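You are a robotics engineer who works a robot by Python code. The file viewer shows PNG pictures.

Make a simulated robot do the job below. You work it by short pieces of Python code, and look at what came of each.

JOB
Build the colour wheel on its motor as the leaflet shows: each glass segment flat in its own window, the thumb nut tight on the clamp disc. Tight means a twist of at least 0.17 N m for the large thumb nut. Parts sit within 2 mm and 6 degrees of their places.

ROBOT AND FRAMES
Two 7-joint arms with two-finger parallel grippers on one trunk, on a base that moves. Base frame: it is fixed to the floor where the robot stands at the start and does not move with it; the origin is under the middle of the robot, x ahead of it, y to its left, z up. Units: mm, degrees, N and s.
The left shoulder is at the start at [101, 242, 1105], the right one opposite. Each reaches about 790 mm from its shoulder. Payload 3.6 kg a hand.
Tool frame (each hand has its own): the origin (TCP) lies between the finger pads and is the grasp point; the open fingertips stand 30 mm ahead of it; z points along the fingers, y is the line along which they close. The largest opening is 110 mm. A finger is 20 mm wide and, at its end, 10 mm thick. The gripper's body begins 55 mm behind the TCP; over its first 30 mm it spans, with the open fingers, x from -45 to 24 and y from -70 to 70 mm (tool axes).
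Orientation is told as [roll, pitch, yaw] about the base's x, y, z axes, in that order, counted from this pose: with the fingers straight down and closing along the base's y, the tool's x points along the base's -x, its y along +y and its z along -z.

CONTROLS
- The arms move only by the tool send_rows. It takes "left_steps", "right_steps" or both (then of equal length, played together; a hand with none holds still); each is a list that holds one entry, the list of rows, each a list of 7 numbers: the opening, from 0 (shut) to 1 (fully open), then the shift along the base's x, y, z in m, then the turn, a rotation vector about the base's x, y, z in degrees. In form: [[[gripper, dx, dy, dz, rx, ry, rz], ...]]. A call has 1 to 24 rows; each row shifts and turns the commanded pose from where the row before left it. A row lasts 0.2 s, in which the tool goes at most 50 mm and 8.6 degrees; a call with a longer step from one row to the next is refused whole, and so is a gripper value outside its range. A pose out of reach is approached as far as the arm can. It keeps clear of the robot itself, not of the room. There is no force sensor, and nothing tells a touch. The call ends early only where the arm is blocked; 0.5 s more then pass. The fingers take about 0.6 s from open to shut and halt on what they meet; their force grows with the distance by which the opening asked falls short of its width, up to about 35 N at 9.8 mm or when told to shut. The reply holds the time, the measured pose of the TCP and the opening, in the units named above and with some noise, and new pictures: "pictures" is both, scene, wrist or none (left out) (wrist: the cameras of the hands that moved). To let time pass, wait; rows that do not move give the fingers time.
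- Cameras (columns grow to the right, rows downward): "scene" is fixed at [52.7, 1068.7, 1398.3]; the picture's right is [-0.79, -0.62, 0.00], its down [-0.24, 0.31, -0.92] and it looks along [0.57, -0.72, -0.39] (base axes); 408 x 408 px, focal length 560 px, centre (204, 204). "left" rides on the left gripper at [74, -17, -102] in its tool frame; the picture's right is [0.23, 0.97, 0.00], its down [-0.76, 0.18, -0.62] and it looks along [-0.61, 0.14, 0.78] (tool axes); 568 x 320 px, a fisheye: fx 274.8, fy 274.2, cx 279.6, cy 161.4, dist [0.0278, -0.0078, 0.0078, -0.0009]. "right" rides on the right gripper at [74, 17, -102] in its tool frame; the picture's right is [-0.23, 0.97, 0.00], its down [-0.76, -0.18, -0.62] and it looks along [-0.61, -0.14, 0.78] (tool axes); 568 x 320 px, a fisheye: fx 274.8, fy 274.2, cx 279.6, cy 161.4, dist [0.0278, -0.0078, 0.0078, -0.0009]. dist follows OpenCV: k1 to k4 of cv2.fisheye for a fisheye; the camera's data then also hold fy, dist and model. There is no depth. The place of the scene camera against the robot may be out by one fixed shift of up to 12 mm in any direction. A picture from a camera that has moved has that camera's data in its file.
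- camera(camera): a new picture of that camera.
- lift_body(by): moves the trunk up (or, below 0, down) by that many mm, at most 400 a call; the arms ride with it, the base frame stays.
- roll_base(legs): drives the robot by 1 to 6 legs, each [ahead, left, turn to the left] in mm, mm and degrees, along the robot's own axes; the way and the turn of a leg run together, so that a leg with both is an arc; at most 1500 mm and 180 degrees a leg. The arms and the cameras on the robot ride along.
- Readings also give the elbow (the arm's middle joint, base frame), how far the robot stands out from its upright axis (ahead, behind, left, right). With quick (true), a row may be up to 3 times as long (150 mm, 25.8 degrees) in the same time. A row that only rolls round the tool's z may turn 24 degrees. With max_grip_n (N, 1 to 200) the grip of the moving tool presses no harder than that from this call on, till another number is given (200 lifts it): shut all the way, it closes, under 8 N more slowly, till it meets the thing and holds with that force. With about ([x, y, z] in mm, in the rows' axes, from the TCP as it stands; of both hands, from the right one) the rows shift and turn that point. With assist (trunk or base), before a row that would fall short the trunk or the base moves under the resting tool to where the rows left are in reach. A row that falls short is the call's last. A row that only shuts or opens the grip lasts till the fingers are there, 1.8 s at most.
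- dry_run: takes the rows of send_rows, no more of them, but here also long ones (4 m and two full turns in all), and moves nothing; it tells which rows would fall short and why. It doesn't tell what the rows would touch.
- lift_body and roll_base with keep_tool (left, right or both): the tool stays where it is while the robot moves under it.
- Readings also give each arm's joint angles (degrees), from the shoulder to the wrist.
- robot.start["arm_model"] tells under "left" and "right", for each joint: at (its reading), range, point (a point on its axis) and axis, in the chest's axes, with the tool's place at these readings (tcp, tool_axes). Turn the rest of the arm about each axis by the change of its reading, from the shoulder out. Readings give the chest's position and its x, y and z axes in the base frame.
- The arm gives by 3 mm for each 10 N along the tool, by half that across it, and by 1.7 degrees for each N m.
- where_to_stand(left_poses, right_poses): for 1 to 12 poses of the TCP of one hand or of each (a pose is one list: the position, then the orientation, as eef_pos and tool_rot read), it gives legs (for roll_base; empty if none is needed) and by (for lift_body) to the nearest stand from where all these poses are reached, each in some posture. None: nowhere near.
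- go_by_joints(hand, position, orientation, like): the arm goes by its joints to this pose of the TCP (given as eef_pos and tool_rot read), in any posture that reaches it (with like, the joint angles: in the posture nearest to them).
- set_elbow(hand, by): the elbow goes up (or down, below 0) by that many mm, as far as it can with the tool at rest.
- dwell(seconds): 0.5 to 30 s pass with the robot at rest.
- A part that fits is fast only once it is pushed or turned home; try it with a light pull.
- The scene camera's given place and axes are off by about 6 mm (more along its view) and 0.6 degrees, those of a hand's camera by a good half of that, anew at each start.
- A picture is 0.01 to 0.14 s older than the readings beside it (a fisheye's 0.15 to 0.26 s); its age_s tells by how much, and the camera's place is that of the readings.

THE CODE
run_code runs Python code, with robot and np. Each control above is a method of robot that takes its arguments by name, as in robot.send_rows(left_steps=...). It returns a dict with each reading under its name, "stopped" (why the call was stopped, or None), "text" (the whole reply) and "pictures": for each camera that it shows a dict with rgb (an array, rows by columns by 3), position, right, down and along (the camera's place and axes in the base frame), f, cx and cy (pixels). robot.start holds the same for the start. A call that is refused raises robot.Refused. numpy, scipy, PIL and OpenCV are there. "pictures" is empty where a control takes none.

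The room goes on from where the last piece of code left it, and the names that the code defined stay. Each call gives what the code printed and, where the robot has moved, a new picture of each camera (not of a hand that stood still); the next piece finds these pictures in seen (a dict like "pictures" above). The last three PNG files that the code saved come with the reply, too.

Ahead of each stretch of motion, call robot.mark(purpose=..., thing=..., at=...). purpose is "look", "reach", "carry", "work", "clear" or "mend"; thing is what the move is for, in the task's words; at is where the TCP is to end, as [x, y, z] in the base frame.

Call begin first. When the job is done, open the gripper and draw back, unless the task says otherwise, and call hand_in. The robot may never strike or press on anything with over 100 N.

Request:
begin()

```text
The code runs in /workdir/runs/start0.
t: 0.0
left_eef_pos: [439.5, 315.1, 1089.8]
left_tool_rot: [0.0, 0.0, 0.1]
left_finger_gap: 110.3
left_joint angles: [130.8, 63.2, -90.4, 110.8, 163.7, -138.1, 103.5]
left_elbow: [251.1, 507.2, 1181.3]
right_eef_pos: [511.1, -445.2, 1145.3]
right_tool_rot: [0.0, 0.0, 0.0]
right_finger_gap: 110.2
right_joint angles: [122.0, -10.7, 73.5, 74.5, 14.2, 150.1, 48.7]
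right_elbow: [393.1, -210.7, 1216.0]
trunk travel left (down, up): [-223.0, 540.0]
robot x, y, heading: [-0.6, 1.3, 0.0]
stands out: [571.0, 274.0, 573.0, 516.0]
chest position: [82.4, 0.3, 1109.5]
chest axes: [[0.9741, 0.0, -0.2259], [0.0, 1.0, -0.0001], [0.2259, 0.0001, 0.9741]]
at 0 s; pictures: scene, right, left
```

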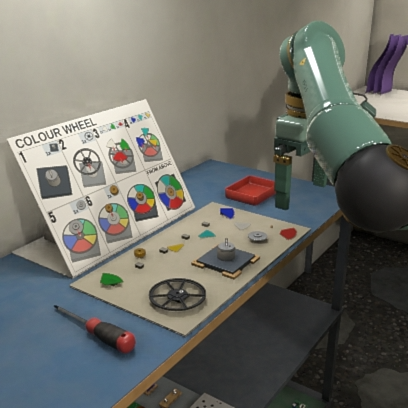

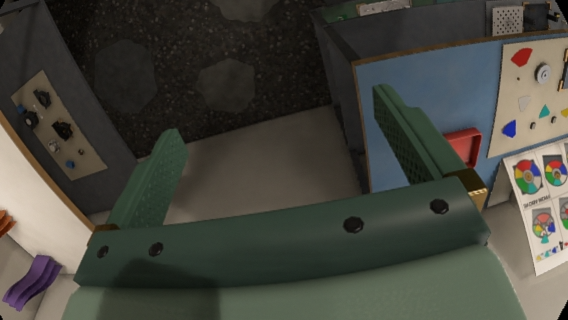

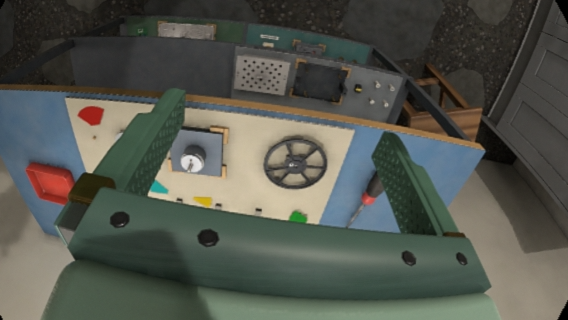

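```python
from PIL import Image
import cv2, json
st=robot.start
print(st.keys())
print(st['text'])
for k,v in st['pictures'].items():
    print(k,{a:(b if a!='rgb' else b.shape) for a,b in v.items()})
print(json.dumps(st['arm_model'],default=str)[:3000])
def crop(p,box,s,name):
    im=Image.fromarray(p['rgb'] if isinstance(p,dict) else p).crop(box)
    im=im.resize((int(im.width*s),int(im.height*s)),Image.LANCZOS); im.save(name)
crop(st['pictures']['scene'],(0,90,210,290),5,'a.png')
crop(st['pictures']['scene'],(60,170,330,350),4,'b.png')
crop(st['pictures']['right'],(440,20,568,290),4,'c.png')
```

```text
dict_keys(['stopped', 'text', 't', 'left_eef_pos', 'left_tool_rot', 'left_finger_gap', 'left_joint angles', 'left_elbow', 'right_eef_pos', 'right_tool_rot', 'right_finger_gap', 'right_joint angles', 'right_elbow', 'trunk travel left (down, up)', 'robot x, y, heading', 'stands out', 'chest position', 'chest axes', 'pictures', 'arm_model'])
t: 0.0
left_eef_pos: [439.5, 315.1, 1089.8]
left_tool_rot: [0.0, 0.0, 0.1]
left_finger_gap: 110.3
left_joint angles: [130.8, 63.2, -90.4, 110.8, 163.7, -138.1, 103.5]
left_elbow: [251.1, 507.2, 1181.3]
right_eef_pos: [511.1, -445.2, 1145.3]
right_tool_rot: [0.0, 0.0, 0.0]
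right_finger_gap: 110.2
right_joint angles: [122.0, -10.7, 73.5, 74.5, 14.2, 150.1, 48.7]
right_elbow: [393.1, -210.7, 1216.0]
trunk travel left (down, up): [-223.0, 540.0]
robot x, y, heading: [-0.6, 1.3, 0.0]
stands out: [571.0, 274.0, 573.0, 516.0]
chest position: [82.4, 0.3, 1109.5]
chest axes: [[0.9741, 0.0, -0.2259], [0.0, 1.0, -0.0001], [0.2259, 0.0001, 0.9741]]
scene {'position': array([  52.7, 1068.7, 1398.3]), 'right': array([-0.7856, -0.6187,  0.    ]), 'down': array([-0.243 ,  0.3085, -0.9197]), 'along': array([ 0.569 , -0.7225, -0.3927]), 'f': 560.5, 'cx': 204.0, 'cy': 204.0, 'age_s': 0.046, 'rgb': (408, 408, 3)}
right {'position': array([ 438.3, -430.2, 1245.6]), 'right': array([2.260e-01, 9.742e-01, 5.000e-04]), 'down': array([ 0.7608, -0.1768,  0.6244]), 'along': array([ 0.6083, -0.1407, -0.7811]), 'f': 274.8, 'cx': 279.6, 'cy': 161.4, 'fy': 274.2, 'dist': array([ 0.0278, -0.0078,  0.0078, -0.0009]), 'model': 'fisheye', 'age_s': 0.205, 'rgb': (320, 568, 3)}
left {'position': array([ 367.3,  298.3, 1192.9]), 'right': array([-0.2271,  0.9738, -0.001 ]), 'down': array([0.7613, 0.1782, 0.6234]), 'along': array([ 0.6072,  0.1408, -0.7819]), 'f': 274.8, 'cx': 279.6, 'cy': 161.4, 'fy': 274.2, 'dist': array([ 0.0278, -0.0078,  0.0078, -0.0009]), 'model': 'fisheye', 'age_s': 0.211, 'rgb': (320, 568, 3)}
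{"left": {"at": [130.84, 63.22, -90.44, 110.78, 163.66, -138.14, 103.52], "range": [[-66.0, 170.0], [-23.0, 147.0], [-147.0, 147.0], [2.0, 144.0], [-164.0, 164.0], [-164.0, 164.0], [-172.0, 172.0]], "point": [[19.3, 173.6, 0.2], [19.3, 241.6, 0.2], [51.1, 325.2, 27.8], [145.4, 507.0, 109.0], [209.1, 458.7, 163.2], [310.0, 314.2, 248.7], [322.4, 314.2, 195.1]], "axis": [[0.0, -1.0, -0.0001], [-0.6544, -0.0001, 0.7561], [-0.3406, -0.8928, -0.2949], [0.6492, 0.0035, -0.7606], [-0.515, 0.738, -0.4361], [-0.9334, 0.2018, 0.2968], [-0.2261, 0.0001, 0.9741]], "slides": [false, false, false, false, false, false, false], "tcp": [353.0, 314.2, 63.6], "tool_axes": [[-0.9741, -0.0009, -0.2261], [-0.0009, 1.0, -0.0004], [0.2261, -0.0001, -0.9741]]}, "right": {"at": [121.98, -10.72, 73.53, 74.48, 14.25, 150.07, 48.73], "range": [[-66.0, 170.0], [-23.0, 147.0], [-147.0, 147.0], [2.0, 144.0], [-164.0, 164.0], [-164.0, 164.0], [-172.0, 172.0]], "point": [[19.3, -173.7, 0.1], [19.3, -241.8, 0.1], [97.2, -224.4, 48.9], [279.2, -211.2, 172.4], [323.2, -277.7, 227.1], [367.1, -445.8, 317.6], [379.5, -445.8, 264.0]], "axis": [[0.0, -1.0, -0.0001], [0.5302, 0.0001, -0.8479], [0.8331, 0.186, 0.521], [0.5532, -0.2785, -0.7851], [0.2239, -0.8581, 0.4621], [0.7473, -0.571, -0.34], [0.2264, 0.0002, -0.974]], "slides": [false, false, false, false, false, false, false], "tcp": [410.1, -445.7, 132.5], "tool_axes": [[-0.974, -0.0001, -0.2264], [-0.0002, 1.0, 0.0002], [0.2264, 0.0002, -0.974]]}}
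at 0 s; pictures: a.png, b.png, c.png
```

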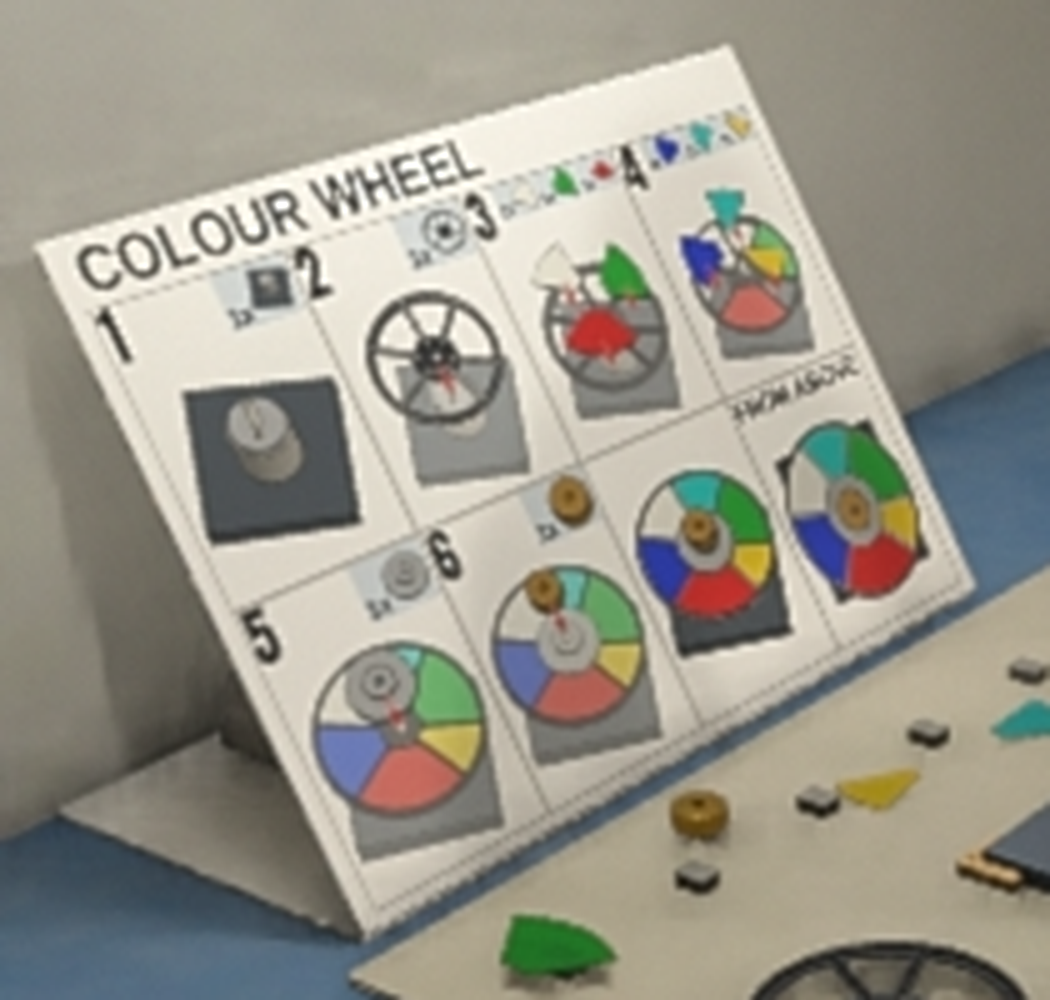

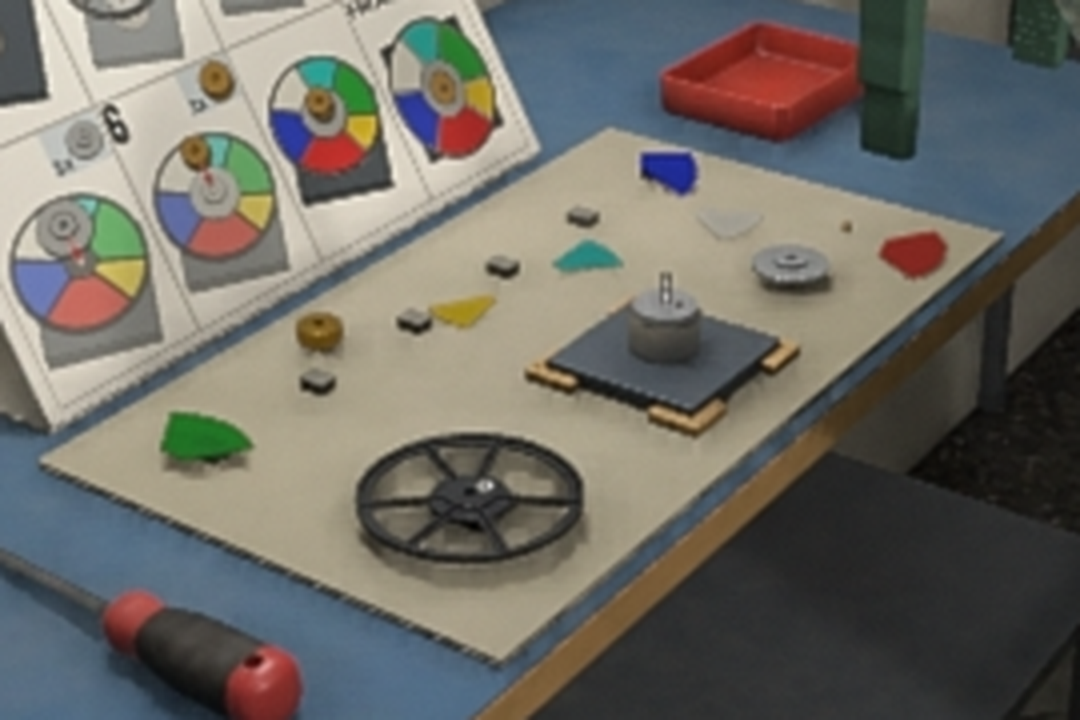

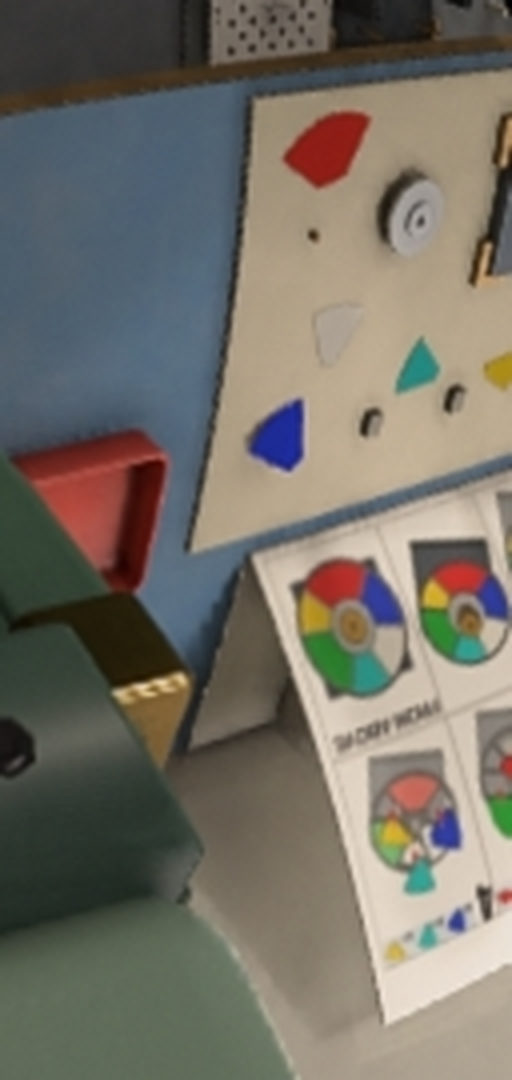

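```python
def ray(p,u,v):
    if p.get('model')=='fisheye':
        K=np.array([[p['f'],0,p['cx']],[0,p['fy'],p['cy']],[0,0,1.]])
        xd=(u-p['cx'])/p['f']; yd=(v-p['cy'])/p['fy']
        td=np.hypot(xd,yd); th=td; k=p['dist']
        for i in range(20):
            f=th*(1+k[0]*th**2+k[1]*th**4+k[2]*th**6+k[3]*th**8)-td
            df=1+3*k[0]*th**2+5*k[1]*th**4+7*k[2]*th**6+9*k[3]*th**8
            th-=f/df
        s=np.sin(th)/td if td>1e-9 else 1
        d=np.array([xd*s,yd*s,np.cos(th)])
    else:
        d=np.array([(u-p['cx'])/p['f'],(v-p['cy'])/p['f'],1.])
    w=d[0]*np.array(p['right'])+d[1]*np.array(p['down'])+d[2]*np.array(p['along'])
    return w/np.linalg.norm(w)
def proj(p,X):
    X=np.asarray(X,float)-np.array(p['position'])
    x=X@np.array(p['right']);y=X@np.array(p['down']);z=X@np.array(p['along'])
    if p.get('model')=='fisheye':
        r=np.hypot(x,y);th=np.arctan2(r,z);k=p['dist']
        td=th*(1+k[0]*th**2+k[1]*th**4+k[2]*th**6+k[3]*th**8)
        r=np.maximum(r,1e-9)
        return np.stack([p['cx']+p['f']*td*x/r,p['cy']+p['fy']*td*y/r],-1)
    return np.stack([p['cx']+p['f']*x/z,p['cy']+p['f']*y/z],-1)
def onz(p,u,v,z):
    d=ray(p,u,v);o=np.array(p['position']);return o+d*(z-o[2])/d[2]
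def tri(obs):
    A=np.zeros((3,3));b=np.zeros(3)
    for p,u,v in obs:
        d=ray(p,u,v);M=np.eye(3)-np.outer(d,d);A+=M;b+=M@np.array(p['position'])
    X=np.linalg.solve(A,b)
    return X,[np.round(proj(p,X)-[u,v],1).tolist() for p,u,v in obs]
P0=st['pictures']
crop(P0['left'],(50,80,370,240),4,'a.png')
crop(P0['right'],(488,30,568,160),8,'b.png')
crop(P0['scene'],(190,195,310,285),9,'c.png')
```

```text
at 0 s; pictures: a.png, b.png, c.png
```

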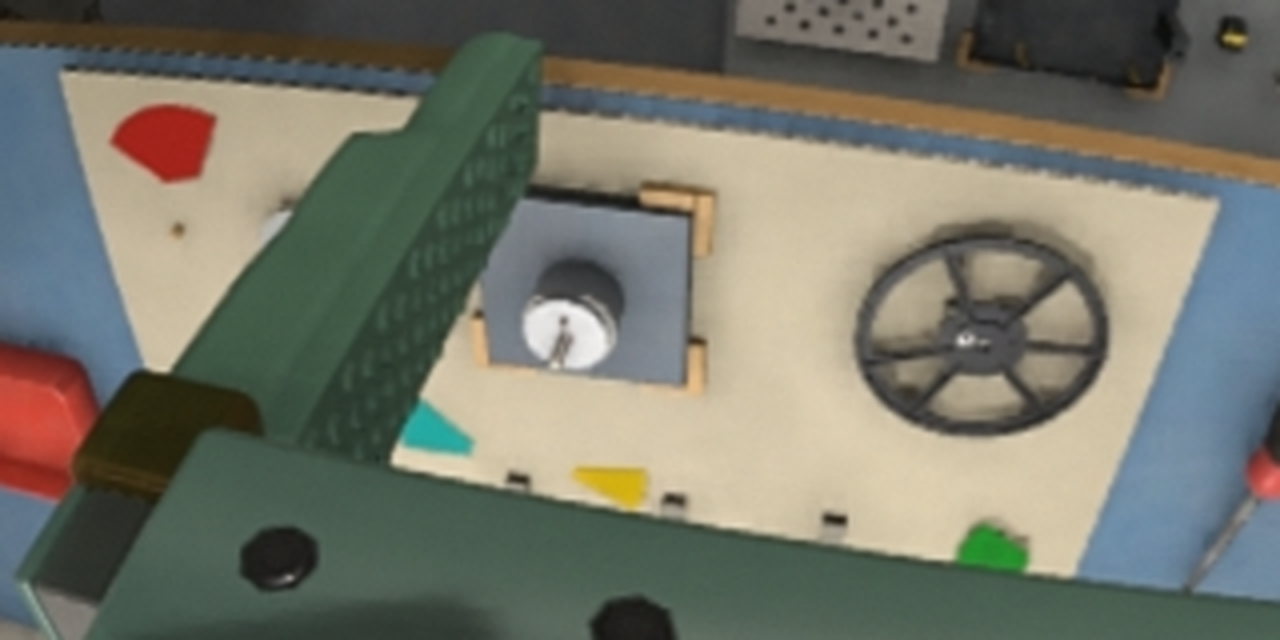

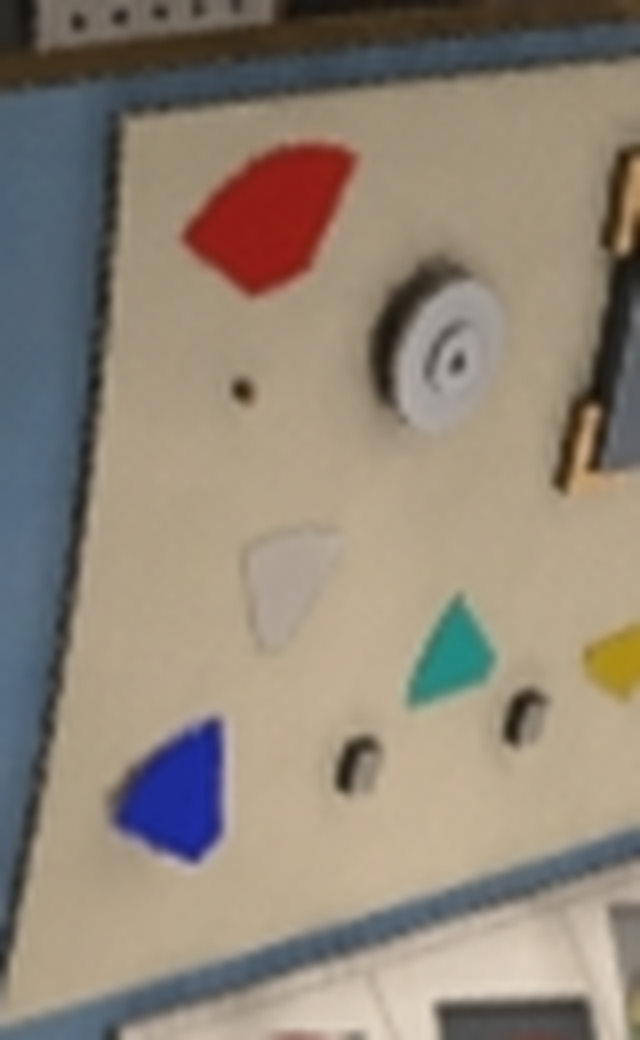

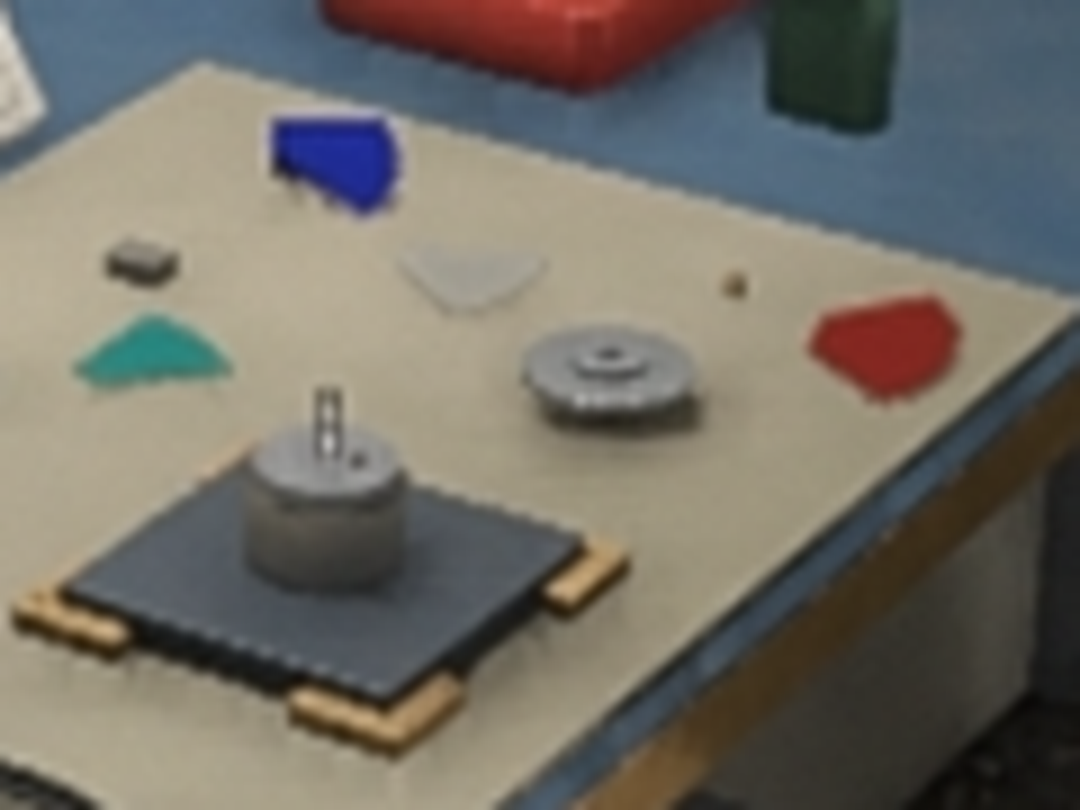

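```python
S,L,R=P0['scene'],P0['left'],P0['right']
def c(x0,y0,s): return lambda u,v:(x0+u/s-0.5,y0+v/s-0.5)
l=c(50,80,4); r=c(488,30,8); s=c(190,195,9); sb=c(60,170,4)
for n,o in dict(
 matc=[(L,*l(62,68)),(R,*r(120,115)),(S,*s(1080,305))],
 dot=[(L,*l(178,230)),(R,*r(242,390)),(S,*s(735,285))],
 redc=[(L,*l(110,143)),(R,*r(183,238)),(S,*s(935,295))],
 redc2=[(L,*l(217,117)),(R,*r(357,155)),(S,*s(885,402))],
 matc2=[(L,*l(1220,198)),(S,*sb(500,663))],
 shaft=[(L,*l(556,367)),(S,*s(328,390))],
 flange=[(L,*l(568,335)),(S,*s(328,460))],
 pin=[(L,*l(564,321)),(S,*s(358,460))],
 wheel=[(L,*l(983,342)),(S,*sb(470,492))],
 disc=[(R,*r(457,362)),(S,*s(610,354))],
 blue=[(R,*r(180,795)),(S,*s(345,155))],
 green=[(L,*l(992,555)),(S,*sb(203,437))],
 yel=[(L,*l(620,483)),(S,*sb(465,310))],
 cy=[(R,*r(455,660)),(S,*s(150,355))],
 wh=[(R,*r(285,575)),(S,*s(470,275))],
 plate=[(L,*l(693,212)),(S,*s(388,690))],
 plate2=[(L,*l(688,385)),(S,*s(62,588))],
).items():
    X,e=tri(o);print(n,X.round(1),e)
print(tri([(L,*l(178,230)),(R,*r(242,390))]),tri([(L,*l(62,68)),(R,*r(120,115))]))
```

```text
matc [598.3 -38.2 818.4] [[1.0, -1.1], [0.7, 3.1], [1.8, 0.4]]
dot [673.   16.9 822.6] [[0.6, -1.6], [0.8, 2.8], [1.2, 0.6]]
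redc [630.1 -13.9 821.7] [[0.9, -2.0], [0.7, 3.1], [1.3, 0.2]]
redc2 [609.5  47.6 820.4] [[0.7, -1.5], [0.6, 2.4], [1.2, 0.3]]
matc2 [565.4 469.8 818.7] [[-0.0, 0.7], [0.5, 0.5]]
shaft [663.5 220.4 876.7] [[0.0, -0.6], [-0.3, -0.3]]
flange [662.6 220.7 858.5] [[0.0, -0.3], [-0.2, -0.2]]
pin [654.7 219.2 860.1] [[0.0, -0.1], [-0.0, -0.0]]
wheel [650.1 391.2 832. ] [[-0.0, 0.4], [0.3, 0.3]]
disc [663.6  92.2 832.3] [[0.7, 1.9], [1.3, 1.3]]
blue [795.6  24.8 827.2] [[0.6, 1.8], [1.1, 1.4]]
green [786.5 433.4 831.2] [[-0.0, 0.3], [0.2, 0.3]]
yel [784.3 241.  824.3] [[0.0, -0.2], [-0.1, -0.1]]
cy [770.6 144.9 819.7] [[0.6, 1.6], [1.1, 1.3]]
wh [732.3  54.1 819.5] [[0.7, 2.0], [1.3, 1.5]]
plate [612.5 263.2 832.8] [[0.0, 1.0], [0.6, 0.5]]
plate2 [702.2 270.  832.5] [[0.0, -0.2], [-0.1, -0.1]]
(array([671.1928461 ,  16.12653629, 822.68163073]), [[0.1, -2.4], [0.7, 2.1]]) (array([595.87871452, -39.49920564, 819.05104319]), [[0.0, -2.2], [0.6, 2.0]])
at 0 s; pictures: none, as the robot has not moved
```

```python
from PIL import ImageDraw
def ortho(p,cx,cy,z,half,s,grid=10,name=None,hy=None):
    # top view: up = +x, left = +y
    hy=hy or half
    H=int(2*half*s);W=int(2*hy*s)
    xs=cx+half-(np.arange(H)+.5)/s; ys=cy+hy-(np.arange(W)+.5)/s
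    X,Y=np.meshgrid(xs,ys,indexing='ij')
    uv=proj(p,np.stack([X,Y,np.full_like(X,z)],-1)).astype(np.float32)
    im=cv2.remap(p['rgb'],uv[...,0],uv[...,1],cv2.INTER_CUBIC)
    if name:
        I=Image.fromarray(im);d=ImageDraw.Draw(I)
        if grid:
            for x in np.arange(np.ceil((cx-half)/grid)*grid,cx+half,grid):
                v=(cx+half-x)*s; d.line([(0,v),(8,v)],fill=(255,0,255)); d.text((10,v-5),'%d'%x,fill=(255,0,255))
                for y in np.arange(np.ceil((cy-hy)/grid)*grid,cy+hy,grid):
                    u=(cy+hy-y)*s; d.point([(u,v),(u+1,v),(u,v+1),(u-1,v),(u,v-1)],fill=(255,0,255))
            for y in np.arange(np.ceil((cy-hy)/grid)*grid,cy+hy,grid):
                u=(cy+hy-y)*s; d.line([(u,0),(u,8)],fill=(255,0,255)); d.text((u-8,10),'%d'%y,fill=(255,0,255))
        I.save(name)
    return im
ortho(L,650,391,832,70,6,name='a.png')
ortho(S,650,391,832,70,6,name='b.png')
ortho(S,700,215,821,150,2.2,grid=50,name='c.png',hy=280)
```

```text
at 0 s; pictures: a.png, b.png, c.png
```

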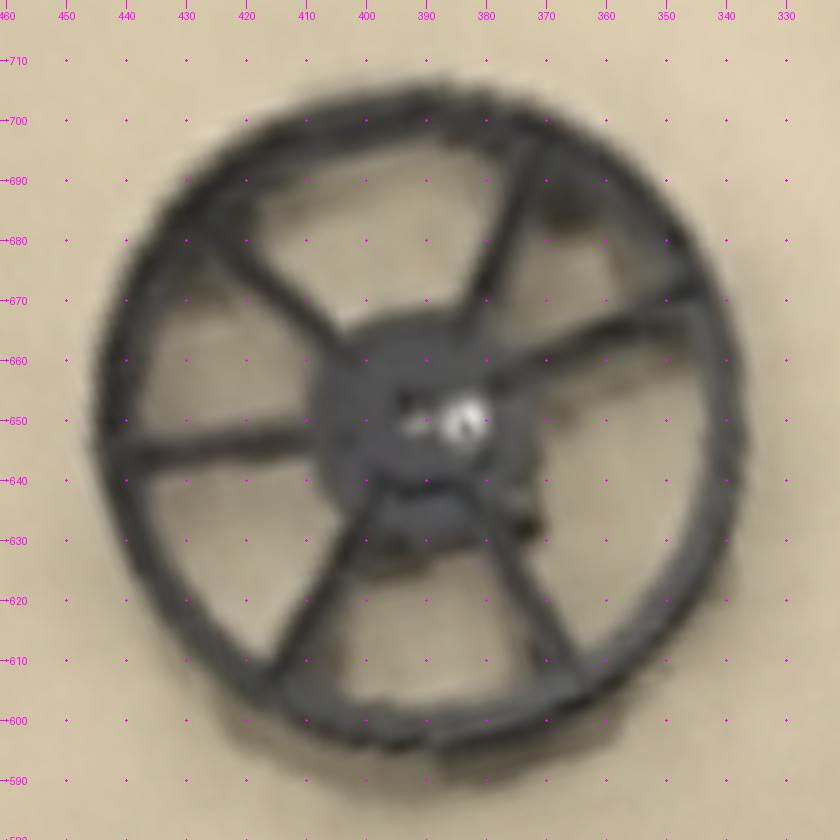

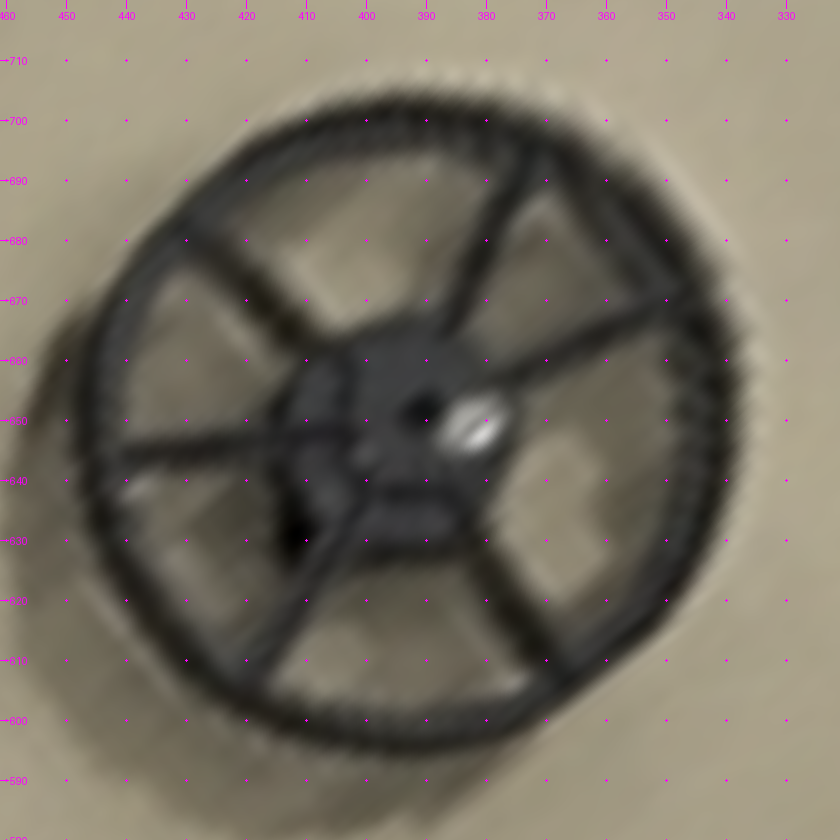

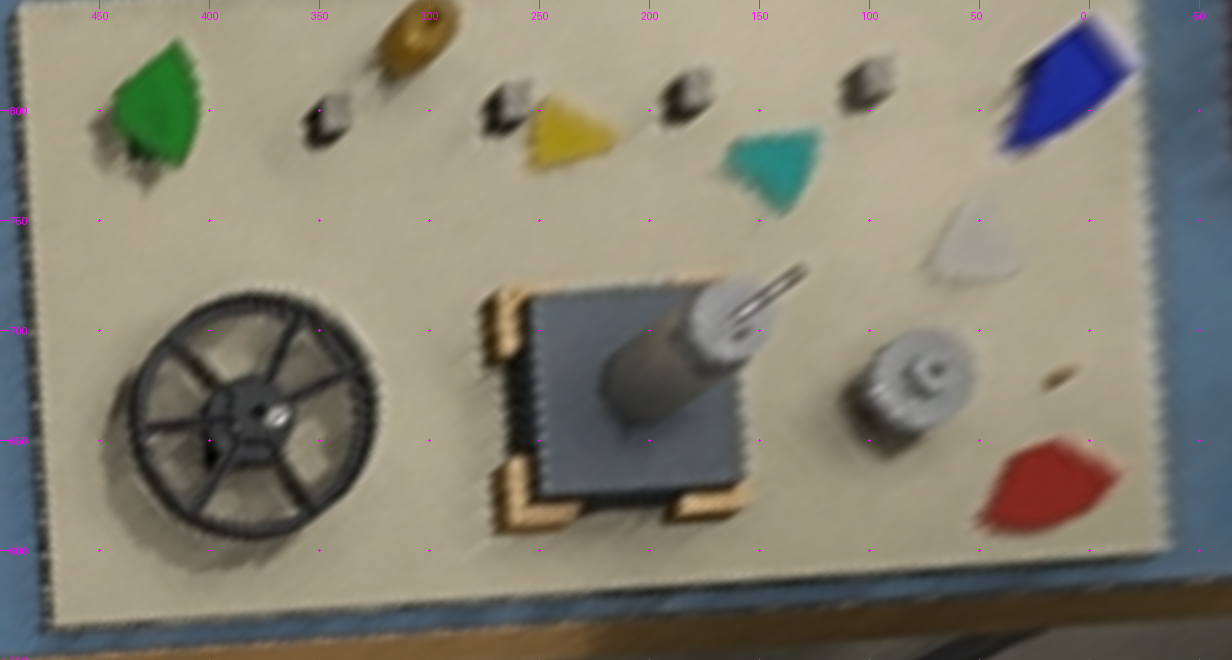

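```python
poses=[[650,440,850,0,0,33],[787,433,852,0,0,0],[815,325,852,0,0,0],[795,25,850,0,0,-45],[630,15,850,0,0,-75],[732,54,850,0,0,-90],[663,220,900,0,0,0],[663,220,900,0,0,-150],[784,241,850,0,0,0],[795,25,930,0,0,-45],[787,433,930,0,0,0]]
r=robot.where_to_stand(left_poses=poses);print(r['text'])
r=robot.dry_run(left_steps=[[[1,0.21,0.12,-0.24,0,0,33]]]);print(r['text'])
print(onz(S,*sb(1080,170),818),onz(S,*sb(490,719),818))
for uv in [(8,140),(146,99),(195,207),(73,277)]:
    print(uv,onz(S,*uv,820).round())
```

```text
legs: [[300.0, 0.0, 0.0]]
by: 0.0
every row is in reach
[ 609.84001287 -156.20992621  818.        ] [546.40026624 500.13832824 818.        ]
(8, 140) [1804.  -20.  820.]
(146, 99) [1878. -811.  820.]
(195, 207) [897.  35. 820.]
(73, 277) [866. 462. 820.]
at 0 s; pictures: scene
```

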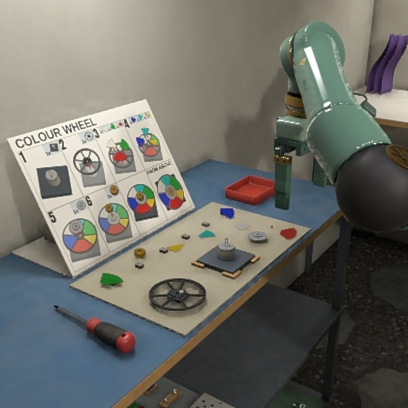

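```python
for p in poses:
    r=robot.where_to_stand(left_poses=[p]);print(p,r['text'].replace('\n',' '))
for p in [[795,25,850,0,0,0],[630,15,850,0,0,90],[663,220,900,0,0,90]]:
    r=robot.where_to_stand(right_poses=[p]);print('R',p,r['text'].replace('\n',' '))
r=robot.dry_run(left_steps=[[[1,0.355,-0.29,-0.24,0,0,-45]]]);print(r['text'])
r=robot.dry_run(left_steps=[[[1,0.375,0.01,-0.24,0,0,0]]]);print(r['text'])
print(r.keys())
```

```text
[650, 440, 850, 0, 0, 33] legs: [[75.0, 0.0, 0.0]] by: -100.0
[787, 433, 852, 0, 0, 0] legs: [[225.0, 75.0, 0.0]] by: 0.0
[815, 325, 852, 0, 0, 0] legs: [[225.0, 0.0, 0.0]] by: -100.0
[795, 25, 850, 0, 0, -45] legs: [[225.0, -150.0, 0.0]] by: 0.0
[630, 15, 850, 0, 0, -75] legs: [[75.0, -75.0, 0.0]] by: 0.0
[732, 54, 850, 0, 0, -90] legs: [[150.0, 0.0, 0.0]] by: -100.0
[663, 220, 900, 0, 0, 0] legs: [[75.0, 0.0, 0.0]] by: -100.0
[663, 220, 900, 0, 0, -150] legs: [[75.0, 0.0, 0.0]] by: -100.0
[784, 241, 850, 0, 0, 0] legs: [[225.0, 0.0, 0.0]] by: 0.0
[795, 25, 930, 0, 0, -45] legs: [[225.0, -150.0, 0.0]] by: 0.0
[787, 433, 930, 0, 0, 0] legs: [[225.0, 75.0, 0.0]] by: 0.0
R [795, 25, 850, 0, 0, 0] legs: [[225.0, 75.0, 0.0]] by: -100.0
R [630, 15, 850, 0, 0, 90] legs: [[150.0, 0.0, 0.0]] by: 0.0
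R [663, 220, 900, 0, 0, 90] legs: [[150.0, 225.0, 0.0]] by: 0.0
left hand would fall short: row 1 (row 1: the arm is stretched; short by 155.0 mm and 13.0 degrees; no clear posture reaches the last pose from here; it does with the base 200.0 mm ahead and 0.0 to the left; with assist the robot looks for a place from which the rows are in reach)
left hand would fall short: row 1 (row 1: the arm is stretched; short by 137.0 mm and 0.0 degrees; no clear posture reaches the last pose from here; it does with the base 100.0 mm ahead and 0.0 to the left and the trunk moved by -150.0; with assist the robot looks for a place from which the rows are in reach)
dict_keys(['stopped', 'text', 'left hand would fall short', 'pictures'])
at 0 s; pictures: scene
```

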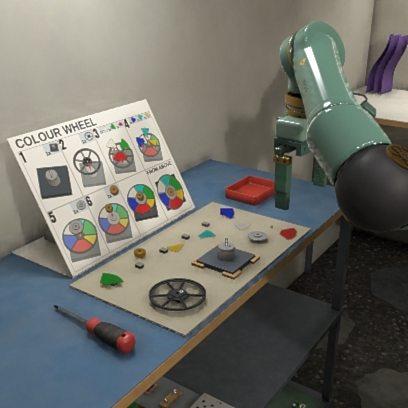

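```python
robot.mark(purpose="reach",thing="wheel",at=[680,315,1090])
r=robot.roll_base(legs=[[240,0,0]]);print(r['text'])
```

```text
t: 3.7
left_eef_pos: [678.1, 314.7, 1091.4]
left_tool_rot: [0.0, 0.1, 0.1]
left_finger_gap: 110.3
left_joint angles: [130.9, 63.1, -90.5, 110.7, 163.7, -138.1, 103.5]
left_elbow: [481.7, 505.3, 1185.3]
right_eef_pos: [748.4, -444.4, 1143.1]
right_tool_rot: [0.0, 0.1, 0.0]
right_finger_gap: 110.2
right_joint angles: [122.0, -10.8, 73.5, 74.5, 14.2, 150.1, 48.7]
right_elbow: [625.6, -213.4, 1213.9]
trunk travel left (down, up): [-223.0, 540.0]
robot x, y, heading: [236.0, -0.5, 0.1]
stands out: [572.0, 281.0, 573.0, 515.0]
chest position: [317.0, -0.1, 1109.0]
chest axes: [[0.974, 0.0, -0.2266], [0.0, 1.0, -0.0001], [0.2266, 0.0001, 0.974]]
at 4 s; pictures: scene, right, left
```

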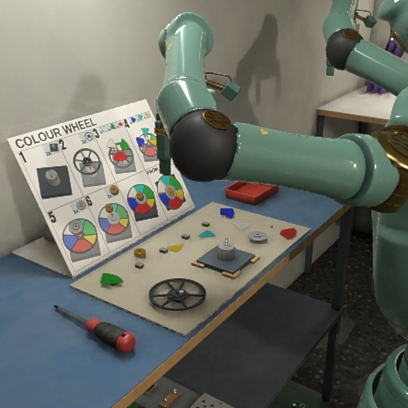

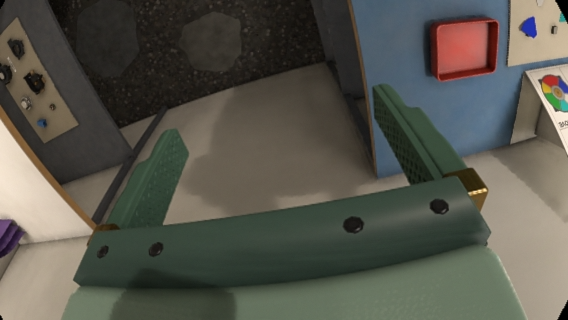

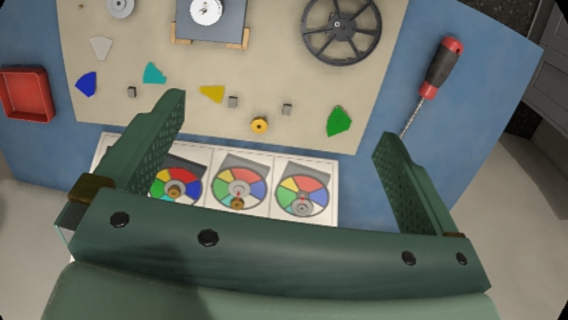

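```python
P1=dict(seen); L1=P1['left']
crop(L1,(60,0,400,150),4,'a.png')
ortho(L1,750,230,821,110,2.6,grid=20,name='b.png',hy=250)
crop(L1,(140,145,345,230),6,'c.png')
print(L1['position'],L1['along'],L1['right'])
```

```text
[ 603.5  296.6 1193.6] [ 0.6048  0.1418 -0.7836] [-2.281e-01  9.736e-01  1.000e-04]
at 4 s; pictures: a.png, b.png, c.png
```

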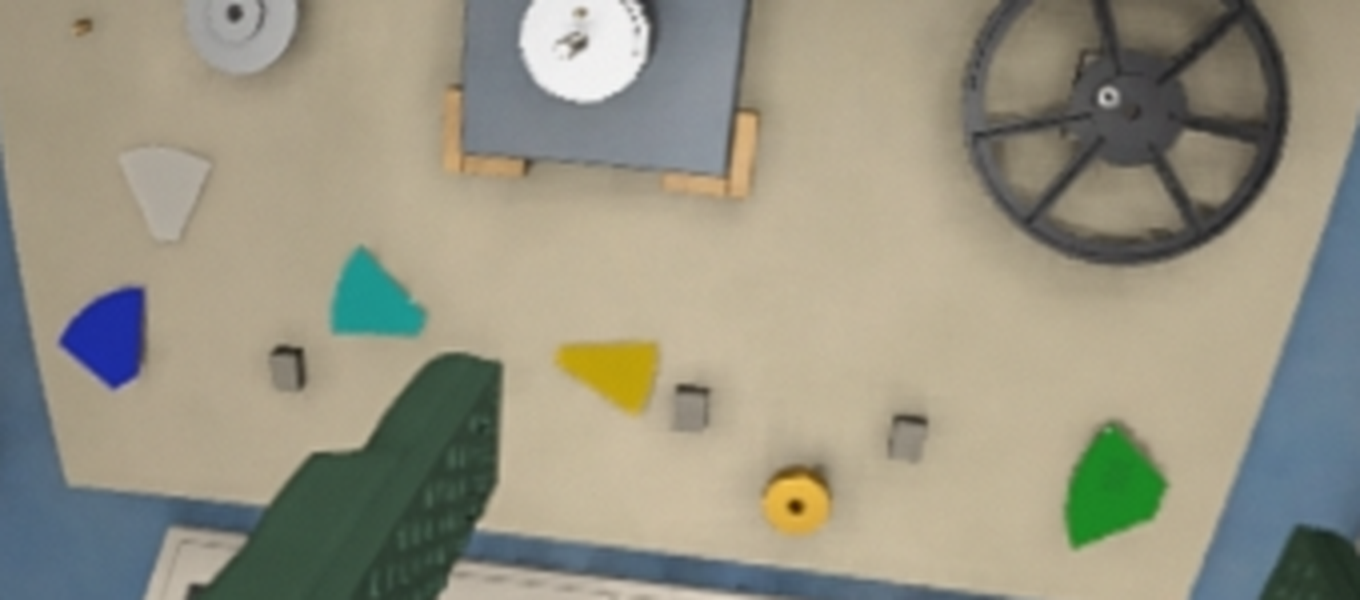

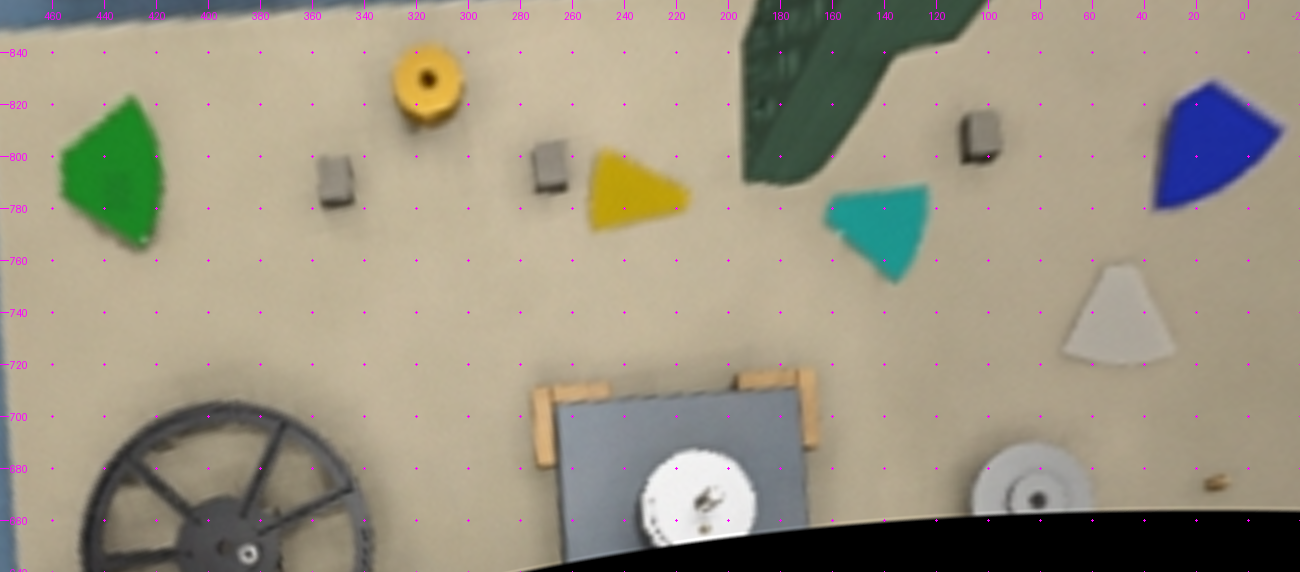

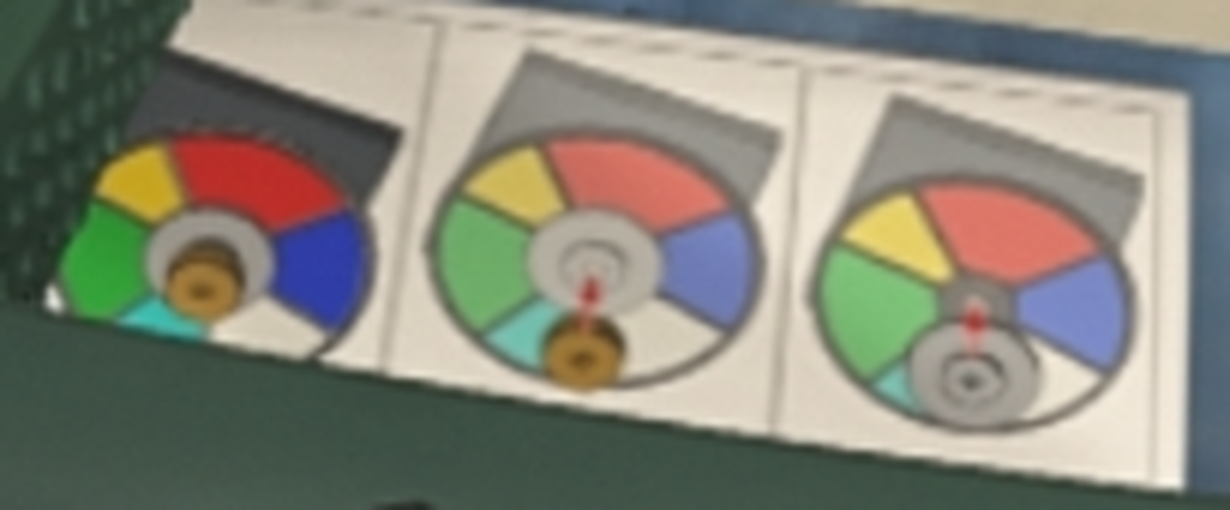

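```python
rs=[robot.camera(camera='left') for i in range(8)]
print(rs[0]['text']); print(rs[0].keys())
for r in rs:
    p=r['pictures']['left']; print(r.get('t'),r.get('left_eef_pos'),r.get('left_tool_rot'),p['position'],p['along'],p['right'])
ims=np.array([r['pictures']['left']['rgb'] for r in rs],float)
print(ims.std(0).mean())
crop(ims.mean(0).astype(np.uint8),(60,0,400,150),4,'a.png')
```

```text
taken
dict_keys(['stopped', 'text', 'taken', 'pictures'])
None None None [ 603.5  296.6 1193.6] [ 0.6048  0.1418 -0.7836] [-2.281e-01  9.736e-01  1.000e-04]
None None None [ 603.5  296.6 1193.6] [ 0.6048  0.1418 -0.7836] [-2.281e-01  9.736e-01  1.000e-04]
None None None [ 603.5  296.6 1193.6] [ 0.6048  0.1418 -0.7836] [-2.281e-01  9.736e-01  1.000e-04]
None None None [ 603.5  296.6 1193.6] [ 0.6048  0.1418 -0.7836] [-2.281e-01  9.736e-01  1.000e-04]
None None None [ 603.5  296.6 1193.6] [ 0.6048  0.1418 -0.7836] [-2.281e-01  9.736e-01  1.000e-04]
None None None [ 603.5  296.6 1193.6] [ 0.6048  0.1418 -0.7836] [-2.281e-01  9.736e-01  1.000e-04]
None None None [ 603.5  296.6 1193.6] [ 0.6048  0.1418 -0.7836] [-2.281e-01  9.736e-01  1.000e-04]
None None None [ 603.5  296.6 1193.6] [ 0.6048  0.1418 -0.7836] [-2.281e-01  9.736e-01  1.000e-04]
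4.80482748585192
at 4 s; pictures: a.png
```

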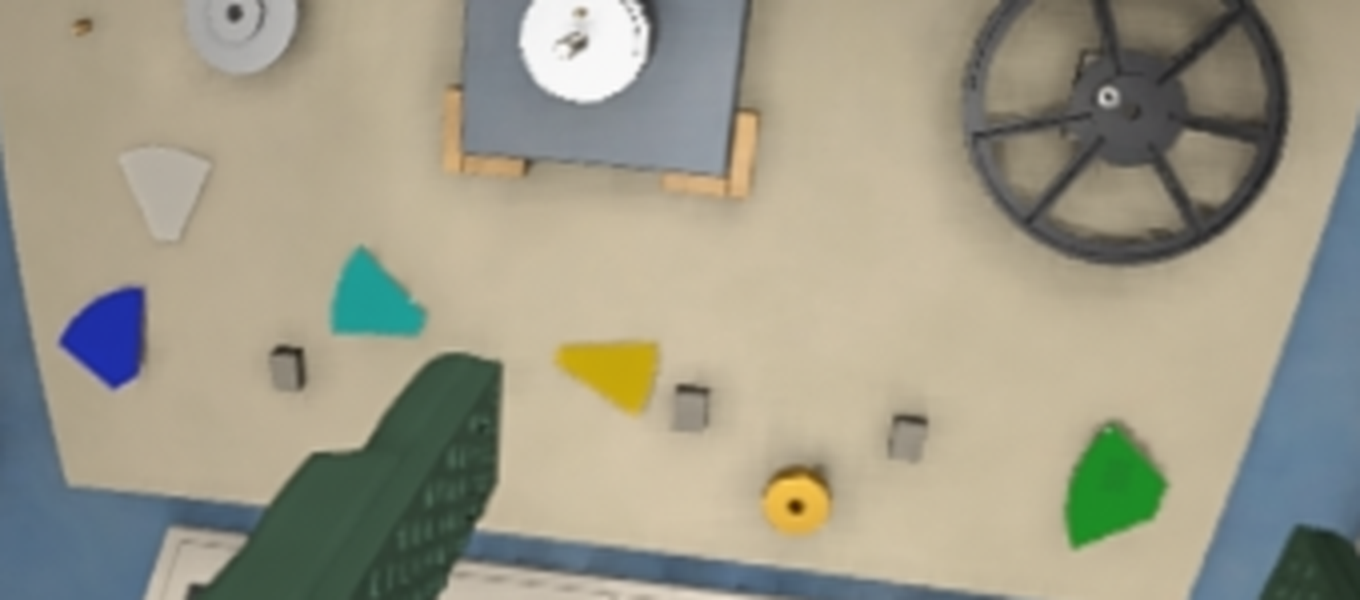

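```python
from scipy.spatial.transform import Rotation as Rot
R0=np.diag([-1.,1,-1])
def Rt(rpy): return Rot.from_euler('xyz',rpy,degrees=True).as_matrix()@R0
def Rz(a): return Rot.from_euler('z',a,degrees=True).as_matrix()
LOG=[]
cmd=dict(p=np.array([678.0,314.8,1091.4]),R=Rt([0,0.1,0.1]),g=1.0)
def rows_to(way,start=None,vmax=42,wmax=7.5):
    # way: list of (pos, yaw or R, gap_mm or None[, n]); straight pieces
    s=dict(start or cmd);rows=[]
    for w in way:
        p=np.array(w[0],float);R=Rt([0,0,w[1]]) if np.isscalar(w[1]) else w[1]
        g=s['g'] if w[2] is None else w[2]/110.
        d=p-s['p'];rv=Rot.from_matrix(R@s['R'].T).as_rotvec(degrees=True)
        n=max(1,int(np.ceil(max(np.linalg.norm(d)/vmax,np.linalg.norm(rv)/wmax))))
        if len(w)>3:n=max(n,w[3])
        for i in range(n):
            gi=s['g']+(g-s['g'])*(i+1)/n if abs(g-s['g'])*110/n>3.2 else g
            rows.append([float(np.clip(gi,0,1)),*(d/n/1000).tolist(),*(rv/n).tolist()])
        s=dict(p=p,R=R,g=g)
    return rows,s
def show(r):
    print('t',r['t'],'pos',r['left_eef_pos'],'rot',r['left_tool_rot'],'gap',r['left_finger_gap'],'q',r['left_joint angles'],'stopped',r['stopped'])
def go(way,**kw):
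    global cmd
    vm={k:kw.pop(k) for k in ('vmax','wmax') if k in kw}
    rows,s=rows_to(way,**vm)
    for i in range(0,len(rows),24):
        r=robot.send_rows(left_steps=[rows[i:i+24]],**kw)
        if r['stopped'] or 'short' in r['text']:
            print(r['text']);break
    cmd=s;show(r);print('cmd',cmd['p'].round(2))
    return r
def snap(n=6,cam='left'):
    ps=[robot.camera(camera=cam)['pictures'][cam] for i in range(n)]
    p=dict(ps[-1]);p['rgb']=np.mean([q['rgb'] for q in ps],0).round().astype(np.uint8)
    p['cmd']=dict(cmd)
    if cam=='left':LOG.append(p)
    return p
def dry(way):
    s=dict(cmd);rows,s=rows_to(way,vmax=150,wmax=30)
    print(robot.dry_run(left_steps=[rows])['text'])
L1=snap()
dry([([605,365,990],-10,60),([635,342,900],-17,22),([635,342,853],-17,22),([635,342,930],-17,None),([612,226,930],-97,None),([612,226,885],-97,None)])
robot.mark(purpose="reach",thing="wheel",at=[635,342,853])
r=go([([625,345,985],-12,40)])
print(r['text'])
L2=snap();print(L2['position'],L2['along'],L2['right'])
crop(L2,(0,0,568,320),2.4,'a.png')
```

```text
every row is in reach
t 4.9 pos [623.1, 343.1, 986.8] rot [0.1, 0.0, -12.1] gap 40.4 q [113.2, 79.4, -85.6, 129.0, 143.9, -124.3, 81.9] stopped None
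cmd [625. 345. 985.]
t: 4.9
left_eef_pos: [623.1, 343.1, 986.8]
left_tool_rot: [0.1, 0.0, -12.1]
left_finger_gap: 40.4
left_joint angles: [113.2, 79.4, -85.6, 129.0, 143.9, -124.3, 81.9]
left_elbow: [419.7, 545.9, 1123.0]
right_eef_pos: [746.4, -445.5, 1144.1]
right_tool_rot: [0.0, 0.0, 0.0]
right_finger_gap: 110.2
right_joint angles: [122.0, -10.8, 73.5, 74.5, 14.2, 150.1, 48.7]
right_elbow: [625.6, -213.4, 1213.9]
left joints allow a turn about the tool's z of: [280.0, -90.0]
trunk travel left (down, up): [-223.0, 540.0]
robot x, y, heading: [235.8, -0.5, 0.1]
stands out: [571.0, 281.0, 609.0, 516.0]
chest position: [316.4, -0.4, 1110.0]
chest axes: [[0.9741, 0.0, -0.226], [0.0, 1.0, 0.0001], [0.226, -0.0001, 0.9741]]
[ 546.2  341.3 1089.3] [ 0.6238  0.0129 -0.7815] [-0.018   0.9998  0.0023]
at 5 s; pictures: scene, left, a.png
```

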